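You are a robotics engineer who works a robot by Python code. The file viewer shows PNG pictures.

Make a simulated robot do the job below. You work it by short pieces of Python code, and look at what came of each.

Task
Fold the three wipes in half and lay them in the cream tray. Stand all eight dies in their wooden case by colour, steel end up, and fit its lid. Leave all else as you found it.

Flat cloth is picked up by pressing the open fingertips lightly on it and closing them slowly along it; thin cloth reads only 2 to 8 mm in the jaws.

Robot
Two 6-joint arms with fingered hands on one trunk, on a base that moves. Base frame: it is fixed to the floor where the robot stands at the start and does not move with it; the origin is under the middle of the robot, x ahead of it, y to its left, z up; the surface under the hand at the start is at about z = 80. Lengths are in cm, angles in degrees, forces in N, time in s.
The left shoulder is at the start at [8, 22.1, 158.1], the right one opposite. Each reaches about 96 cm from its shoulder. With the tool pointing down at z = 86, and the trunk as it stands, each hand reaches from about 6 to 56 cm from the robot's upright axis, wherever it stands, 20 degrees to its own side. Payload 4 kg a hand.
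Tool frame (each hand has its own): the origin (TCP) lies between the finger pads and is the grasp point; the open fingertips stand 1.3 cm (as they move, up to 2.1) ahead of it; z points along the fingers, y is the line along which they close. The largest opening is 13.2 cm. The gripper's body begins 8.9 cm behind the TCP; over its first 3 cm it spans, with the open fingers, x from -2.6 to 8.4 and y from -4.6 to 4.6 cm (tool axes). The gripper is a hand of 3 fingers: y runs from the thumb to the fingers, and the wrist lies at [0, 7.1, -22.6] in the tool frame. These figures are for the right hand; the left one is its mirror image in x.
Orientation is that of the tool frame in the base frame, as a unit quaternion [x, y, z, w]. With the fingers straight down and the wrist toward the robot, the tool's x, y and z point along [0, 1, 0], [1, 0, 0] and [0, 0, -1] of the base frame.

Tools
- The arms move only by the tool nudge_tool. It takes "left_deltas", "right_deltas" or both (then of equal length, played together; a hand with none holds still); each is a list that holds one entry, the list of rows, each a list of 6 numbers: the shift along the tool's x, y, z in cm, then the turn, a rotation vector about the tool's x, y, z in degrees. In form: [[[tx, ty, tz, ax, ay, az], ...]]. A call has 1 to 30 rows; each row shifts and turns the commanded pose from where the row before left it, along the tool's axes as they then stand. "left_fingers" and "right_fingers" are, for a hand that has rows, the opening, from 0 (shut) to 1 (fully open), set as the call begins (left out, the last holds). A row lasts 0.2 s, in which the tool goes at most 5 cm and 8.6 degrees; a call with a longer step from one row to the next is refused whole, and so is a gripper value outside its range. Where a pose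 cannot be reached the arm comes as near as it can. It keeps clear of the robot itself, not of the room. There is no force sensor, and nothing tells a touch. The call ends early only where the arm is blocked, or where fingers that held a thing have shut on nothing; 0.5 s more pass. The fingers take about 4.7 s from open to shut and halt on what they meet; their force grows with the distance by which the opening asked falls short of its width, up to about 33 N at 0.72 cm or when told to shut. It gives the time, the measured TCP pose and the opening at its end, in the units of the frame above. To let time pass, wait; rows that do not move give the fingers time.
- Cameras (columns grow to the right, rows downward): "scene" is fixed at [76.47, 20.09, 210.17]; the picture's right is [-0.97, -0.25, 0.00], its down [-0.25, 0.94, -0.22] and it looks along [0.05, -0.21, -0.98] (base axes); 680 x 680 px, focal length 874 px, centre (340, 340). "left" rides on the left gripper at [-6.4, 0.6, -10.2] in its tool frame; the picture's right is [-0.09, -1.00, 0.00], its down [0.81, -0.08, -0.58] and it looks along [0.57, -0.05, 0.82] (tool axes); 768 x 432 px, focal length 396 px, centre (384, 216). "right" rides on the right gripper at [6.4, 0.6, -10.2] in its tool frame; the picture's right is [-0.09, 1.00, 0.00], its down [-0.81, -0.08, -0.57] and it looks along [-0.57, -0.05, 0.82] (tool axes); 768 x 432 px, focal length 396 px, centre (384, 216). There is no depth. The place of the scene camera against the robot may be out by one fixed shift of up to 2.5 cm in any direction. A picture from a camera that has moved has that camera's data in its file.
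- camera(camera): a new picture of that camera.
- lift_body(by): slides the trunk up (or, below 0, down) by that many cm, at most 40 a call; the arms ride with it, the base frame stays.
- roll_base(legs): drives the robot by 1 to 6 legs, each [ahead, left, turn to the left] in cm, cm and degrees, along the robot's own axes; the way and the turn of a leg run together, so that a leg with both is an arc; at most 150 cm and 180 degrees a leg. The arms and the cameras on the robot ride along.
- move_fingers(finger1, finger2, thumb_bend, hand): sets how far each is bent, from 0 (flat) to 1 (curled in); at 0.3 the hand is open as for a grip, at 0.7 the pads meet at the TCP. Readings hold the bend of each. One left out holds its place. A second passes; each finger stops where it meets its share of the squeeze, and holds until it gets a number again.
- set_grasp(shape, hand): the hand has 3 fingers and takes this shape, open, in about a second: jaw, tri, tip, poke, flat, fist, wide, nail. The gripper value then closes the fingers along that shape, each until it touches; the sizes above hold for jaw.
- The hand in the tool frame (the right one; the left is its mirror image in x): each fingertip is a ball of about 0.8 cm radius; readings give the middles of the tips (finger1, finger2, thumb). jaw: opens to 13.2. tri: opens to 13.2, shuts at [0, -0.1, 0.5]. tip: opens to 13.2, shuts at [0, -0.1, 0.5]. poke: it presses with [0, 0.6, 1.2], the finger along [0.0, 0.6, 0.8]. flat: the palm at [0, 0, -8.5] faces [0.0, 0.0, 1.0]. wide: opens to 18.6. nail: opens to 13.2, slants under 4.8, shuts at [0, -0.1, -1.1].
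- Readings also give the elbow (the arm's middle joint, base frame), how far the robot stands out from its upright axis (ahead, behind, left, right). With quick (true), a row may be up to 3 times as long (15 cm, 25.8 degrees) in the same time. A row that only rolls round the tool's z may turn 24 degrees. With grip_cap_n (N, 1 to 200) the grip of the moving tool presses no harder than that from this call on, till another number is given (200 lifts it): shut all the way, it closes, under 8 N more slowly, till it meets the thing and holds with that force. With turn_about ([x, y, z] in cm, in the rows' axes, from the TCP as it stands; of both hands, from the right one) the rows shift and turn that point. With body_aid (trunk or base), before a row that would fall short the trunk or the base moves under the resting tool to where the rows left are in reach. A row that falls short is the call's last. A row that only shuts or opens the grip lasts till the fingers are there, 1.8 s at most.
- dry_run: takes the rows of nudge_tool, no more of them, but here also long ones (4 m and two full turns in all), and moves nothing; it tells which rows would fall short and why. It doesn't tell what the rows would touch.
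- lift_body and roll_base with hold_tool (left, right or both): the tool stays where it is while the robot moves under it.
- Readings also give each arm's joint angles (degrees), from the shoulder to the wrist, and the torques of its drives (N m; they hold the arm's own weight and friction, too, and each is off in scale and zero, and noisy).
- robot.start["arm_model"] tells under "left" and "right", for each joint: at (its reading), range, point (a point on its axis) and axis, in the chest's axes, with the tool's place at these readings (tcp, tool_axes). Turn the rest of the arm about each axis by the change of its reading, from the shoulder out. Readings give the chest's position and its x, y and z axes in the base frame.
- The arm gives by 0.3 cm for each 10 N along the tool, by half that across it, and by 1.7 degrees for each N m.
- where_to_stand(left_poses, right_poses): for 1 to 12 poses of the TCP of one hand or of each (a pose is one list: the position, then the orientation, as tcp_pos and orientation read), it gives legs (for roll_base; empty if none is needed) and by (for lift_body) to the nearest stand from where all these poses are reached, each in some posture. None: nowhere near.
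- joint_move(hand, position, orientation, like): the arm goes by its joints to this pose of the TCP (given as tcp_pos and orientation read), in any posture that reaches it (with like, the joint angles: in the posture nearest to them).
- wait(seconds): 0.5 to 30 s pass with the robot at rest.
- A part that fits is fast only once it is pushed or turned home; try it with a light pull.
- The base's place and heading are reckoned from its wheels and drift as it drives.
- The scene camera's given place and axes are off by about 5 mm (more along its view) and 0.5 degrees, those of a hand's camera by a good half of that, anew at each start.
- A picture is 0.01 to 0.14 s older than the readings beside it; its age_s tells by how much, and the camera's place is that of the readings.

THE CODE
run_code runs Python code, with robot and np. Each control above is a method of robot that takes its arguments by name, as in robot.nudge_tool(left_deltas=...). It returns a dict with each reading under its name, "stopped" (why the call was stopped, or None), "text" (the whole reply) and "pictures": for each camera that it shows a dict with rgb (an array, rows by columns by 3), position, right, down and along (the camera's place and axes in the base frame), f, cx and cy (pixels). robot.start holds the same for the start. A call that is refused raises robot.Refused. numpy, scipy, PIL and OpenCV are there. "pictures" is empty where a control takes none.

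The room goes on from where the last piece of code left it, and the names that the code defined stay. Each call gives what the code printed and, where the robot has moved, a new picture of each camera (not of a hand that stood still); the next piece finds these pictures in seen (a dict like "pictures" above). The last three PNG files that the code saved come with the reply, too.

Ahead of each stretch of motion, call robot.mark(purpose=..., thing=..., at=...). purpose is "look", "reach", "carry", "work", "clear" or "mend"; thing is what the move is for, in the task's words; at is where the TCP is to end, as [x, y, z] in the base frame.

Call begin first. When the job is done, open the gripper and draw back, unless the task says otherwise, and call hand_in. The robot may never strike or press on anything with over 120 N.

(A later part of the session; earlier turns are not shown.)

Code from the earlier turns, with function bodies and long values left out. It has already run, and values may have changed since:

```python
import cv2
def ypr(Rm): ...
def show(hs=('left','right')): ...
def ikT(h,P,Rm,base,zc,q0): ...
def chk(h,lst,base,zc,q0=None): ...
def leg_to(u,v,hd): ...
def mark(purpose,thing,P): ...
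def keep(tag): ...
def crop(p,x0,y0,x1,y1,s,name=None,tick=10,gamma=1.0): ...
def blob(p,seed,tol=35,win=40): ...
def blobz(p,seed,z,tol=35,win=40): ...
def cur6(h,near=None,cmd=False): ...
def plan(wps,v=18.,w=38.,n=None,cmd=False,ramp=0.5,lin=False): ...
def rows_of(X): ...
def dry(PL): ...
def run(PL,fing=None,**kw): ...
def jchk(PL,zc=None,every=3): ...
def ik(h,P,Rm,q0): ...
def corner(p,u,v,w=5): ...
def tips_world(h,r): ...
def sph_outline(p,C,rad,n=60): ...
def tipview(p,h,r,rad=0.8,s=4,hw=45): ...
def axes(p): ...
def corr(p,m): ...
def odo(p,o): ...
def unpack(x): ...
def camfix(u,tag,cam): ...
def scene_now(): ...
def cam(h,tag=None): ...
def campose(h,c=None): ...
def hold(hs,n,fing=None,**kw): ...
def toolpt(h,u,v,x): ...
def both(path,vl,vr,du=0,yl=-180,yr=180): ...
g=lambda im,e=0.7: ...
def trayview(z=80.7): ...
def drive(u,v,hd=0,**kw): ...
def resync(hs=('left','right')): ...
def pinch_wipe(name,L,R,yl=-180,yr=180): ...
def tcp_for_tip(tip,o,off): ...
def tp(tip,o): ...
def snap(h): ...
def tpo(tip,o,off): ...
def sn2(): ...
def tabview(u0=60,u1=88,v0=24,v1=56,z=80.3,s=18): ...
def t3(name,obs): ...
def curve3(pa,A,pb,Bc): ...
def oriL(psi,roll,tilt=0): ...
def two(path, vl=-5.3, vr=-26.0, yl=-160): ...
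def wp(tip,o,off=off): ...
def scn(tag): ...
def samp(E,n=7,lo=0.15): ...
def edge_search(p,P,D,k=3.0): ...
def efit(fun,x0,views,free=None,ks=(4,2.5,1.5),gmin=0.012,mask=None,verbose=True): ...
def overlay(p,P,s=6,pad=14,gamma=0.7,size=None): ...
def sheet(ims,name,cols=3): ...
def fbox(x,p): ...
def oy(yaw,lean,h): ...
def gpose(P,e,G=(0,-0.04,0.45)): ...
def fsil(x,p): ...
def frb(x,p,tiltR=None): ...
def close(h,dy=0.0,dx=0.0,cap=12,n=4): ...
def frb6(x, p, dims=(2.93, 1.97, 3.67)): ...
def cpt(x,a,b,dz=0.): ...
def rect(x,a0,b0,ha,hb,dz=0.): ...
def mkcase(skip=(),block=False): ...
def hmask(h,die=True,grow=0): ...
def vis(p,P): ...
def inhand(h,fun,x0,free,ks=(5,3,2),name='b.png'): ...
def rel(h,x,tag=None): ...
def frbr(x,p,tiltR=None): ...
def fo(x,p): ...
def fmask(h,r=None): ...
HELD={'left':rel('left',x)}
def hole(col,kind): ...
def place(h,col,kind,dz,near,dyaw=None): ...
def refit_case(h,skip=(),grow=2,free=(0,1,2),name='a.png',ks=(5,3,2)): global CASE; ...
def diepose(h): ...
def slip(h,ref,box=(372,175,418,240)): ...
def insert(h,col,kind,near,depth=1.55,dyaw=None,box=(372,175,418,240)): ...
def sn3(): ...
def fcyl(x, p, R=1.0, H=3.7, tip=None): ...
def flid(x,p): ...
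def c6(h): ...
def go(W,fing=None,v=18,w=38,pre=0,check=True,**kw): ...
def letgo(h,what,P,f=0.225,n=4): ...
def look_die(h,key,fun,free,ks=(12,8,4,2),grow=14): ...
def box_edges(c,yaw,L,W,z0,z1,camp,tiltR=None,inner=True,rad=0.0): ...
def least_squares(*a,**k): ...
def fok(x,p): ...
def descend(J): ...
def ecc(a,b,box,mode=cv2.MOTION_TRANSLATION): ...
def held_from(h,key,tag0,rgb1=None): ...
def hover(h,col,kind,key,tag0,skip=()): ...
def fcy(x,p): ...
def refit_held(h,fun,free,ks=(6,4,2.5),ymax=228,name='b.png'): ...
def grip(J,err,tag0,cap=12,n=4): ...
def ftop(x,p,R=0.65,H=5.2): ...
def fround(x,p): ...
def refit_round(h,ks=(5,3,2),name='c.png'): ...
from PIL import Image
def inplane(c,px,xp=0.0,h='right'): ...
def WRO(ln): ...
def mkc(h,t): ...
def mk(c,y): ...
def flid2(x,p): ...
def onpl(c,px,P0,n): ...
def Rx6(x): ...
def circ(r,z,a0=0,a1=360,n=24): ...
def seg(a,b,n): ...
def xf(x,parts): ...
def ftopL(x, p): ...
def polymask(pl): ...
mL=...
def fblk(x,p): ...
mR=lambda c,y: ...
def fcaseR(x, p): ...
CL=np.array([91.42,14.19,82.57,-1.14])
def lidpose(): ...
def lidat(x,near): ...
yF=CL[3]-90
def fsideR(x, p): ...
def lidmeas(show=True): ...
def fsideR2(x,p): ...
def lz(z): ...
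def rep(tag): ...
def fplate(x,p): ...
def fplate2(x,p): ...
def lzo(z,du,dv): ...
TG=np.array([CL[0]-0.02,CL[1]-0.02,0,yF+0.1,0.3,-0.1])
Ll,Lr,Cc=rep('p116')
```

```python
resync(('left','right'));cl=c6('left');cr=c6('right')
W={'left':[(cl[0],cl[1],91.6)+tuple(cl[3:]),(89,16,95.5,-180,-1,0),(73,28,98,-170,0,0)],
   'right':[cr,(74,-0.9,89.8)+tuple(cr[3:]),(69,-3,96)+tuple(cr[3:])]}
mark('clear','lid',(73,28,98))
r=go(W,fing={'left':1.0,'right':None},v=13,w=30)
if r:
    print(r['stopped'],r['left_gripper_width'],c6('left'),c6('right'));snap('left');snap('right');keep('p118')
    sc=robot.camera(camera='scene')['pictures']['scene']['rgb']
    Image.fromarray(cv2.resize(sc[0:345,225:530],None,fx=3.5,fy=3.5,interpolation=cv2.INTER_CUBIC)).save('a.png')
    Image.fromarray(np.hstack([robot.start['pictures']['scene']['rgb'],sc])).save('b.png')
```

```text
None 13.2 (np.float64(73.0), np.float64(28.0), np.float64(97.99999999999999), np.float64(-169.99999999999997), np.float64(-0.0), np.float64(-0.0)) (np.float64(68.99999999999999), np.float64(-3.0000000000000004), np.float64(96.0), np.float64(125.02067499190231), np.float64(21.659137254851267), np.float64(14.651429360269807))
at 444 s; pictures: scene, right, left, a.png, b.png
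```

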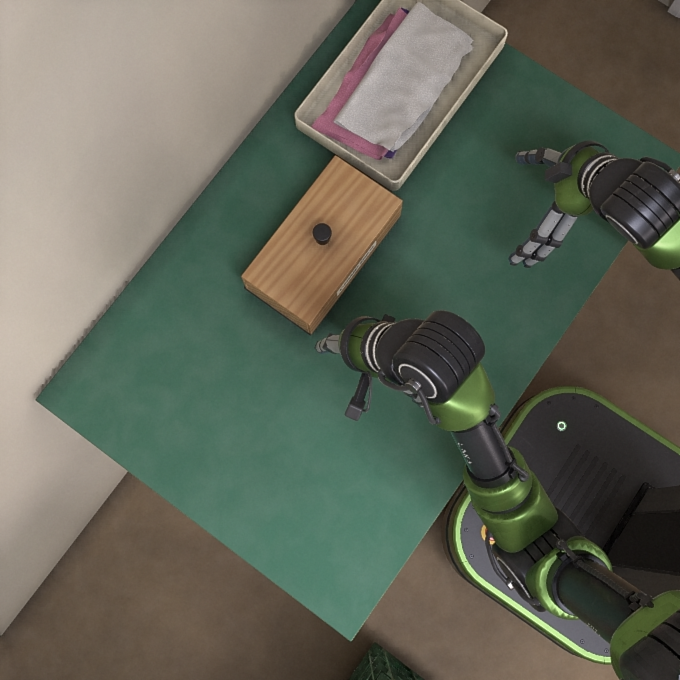

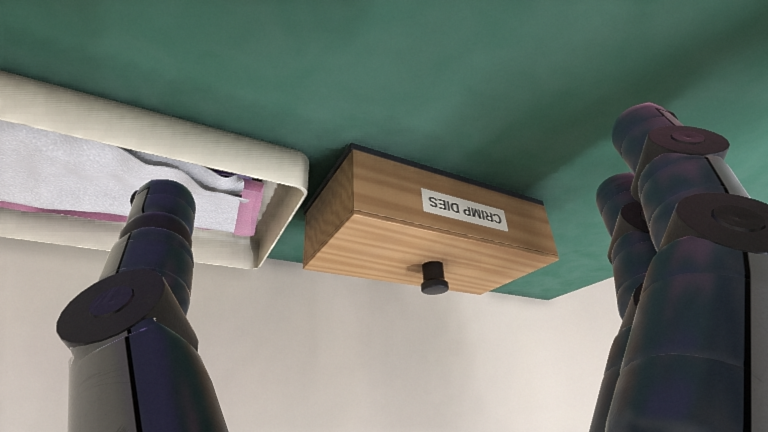

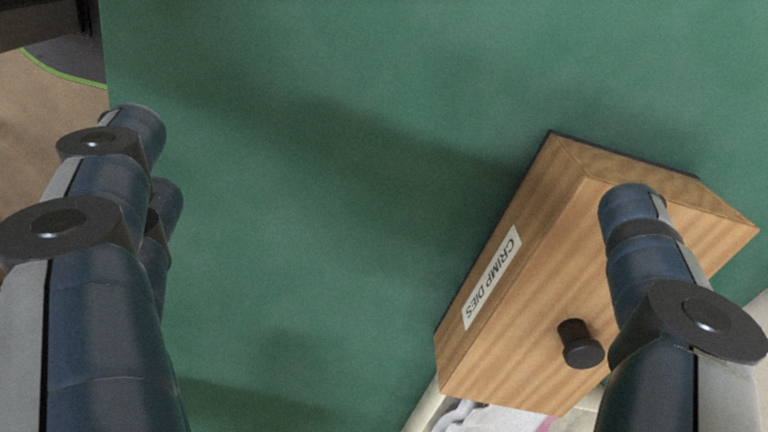

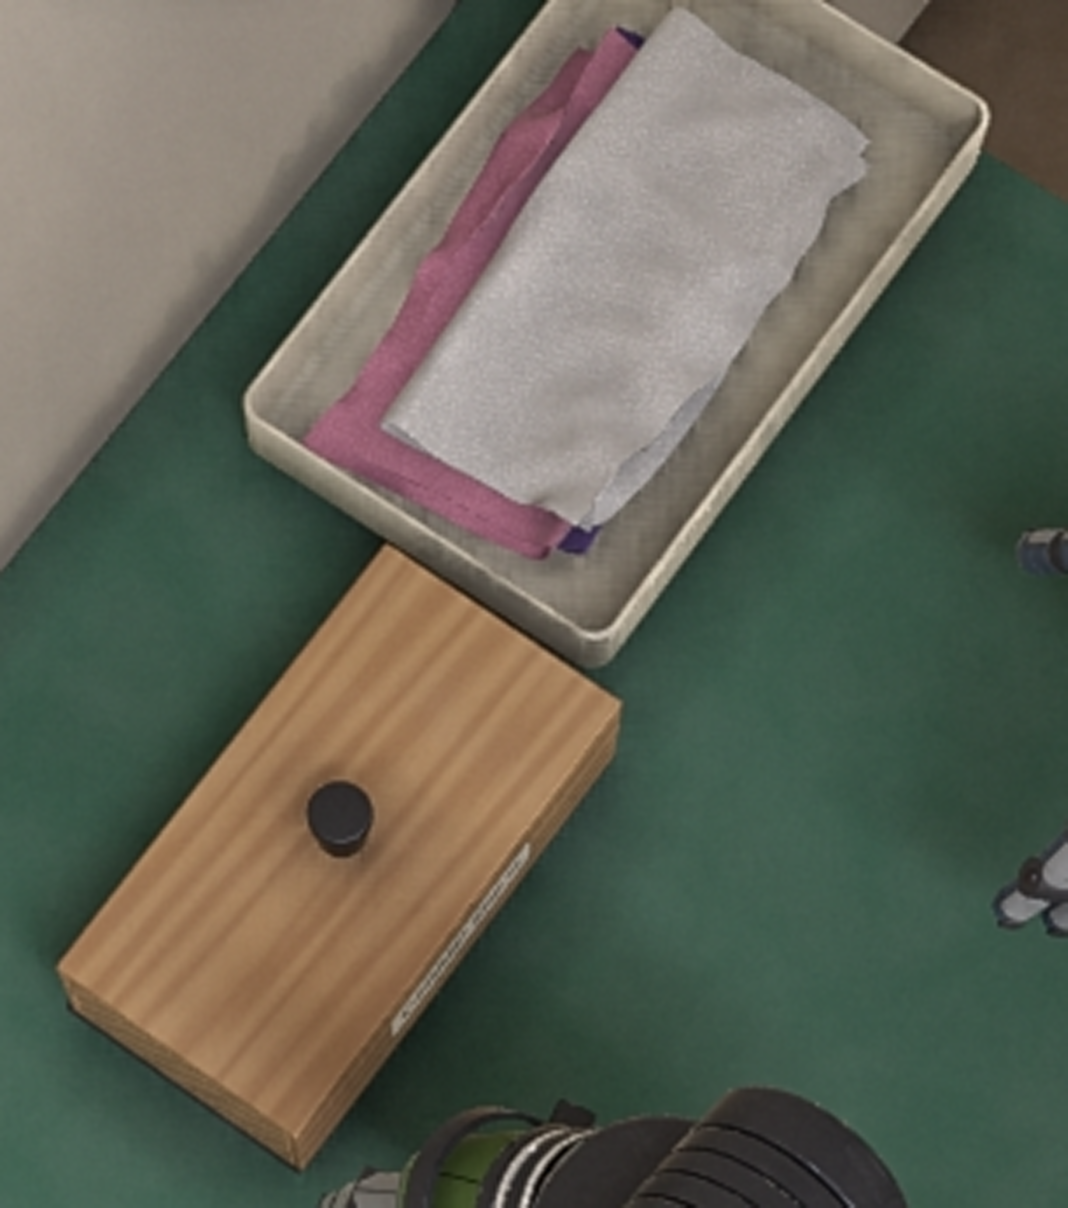

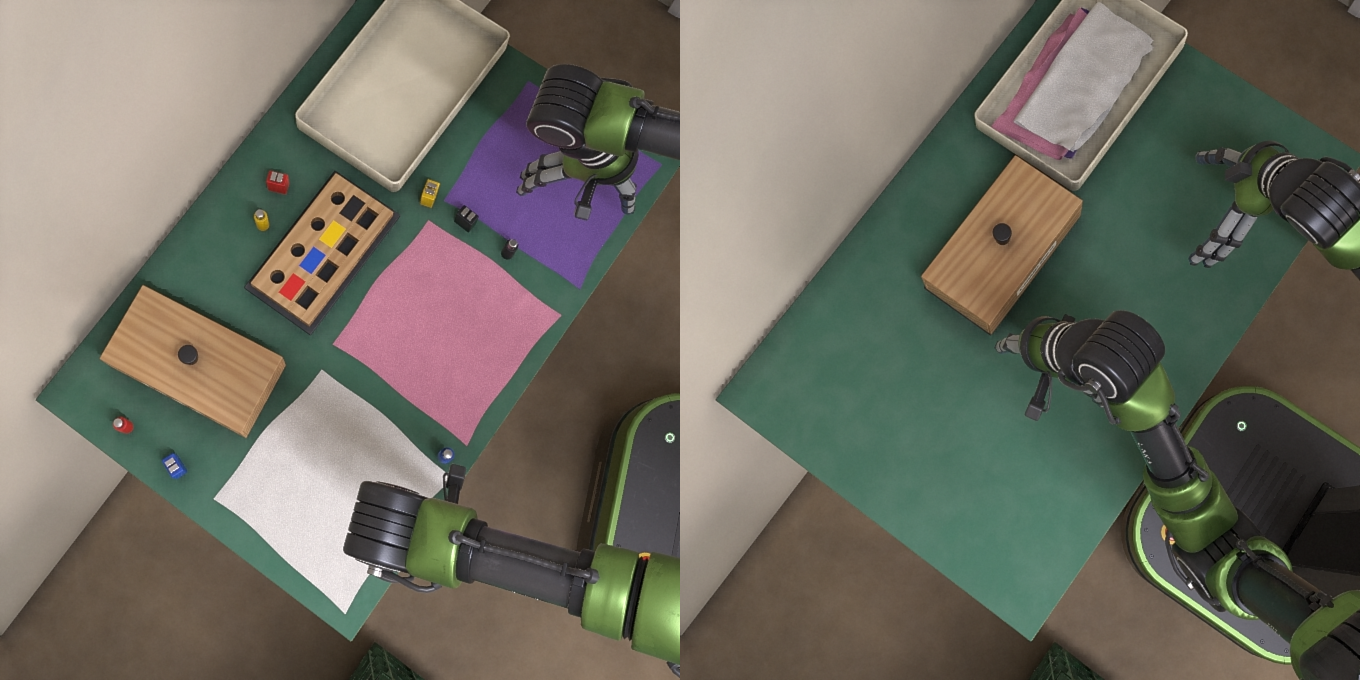

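Request:
hand_in()

```text
Handed in.
```

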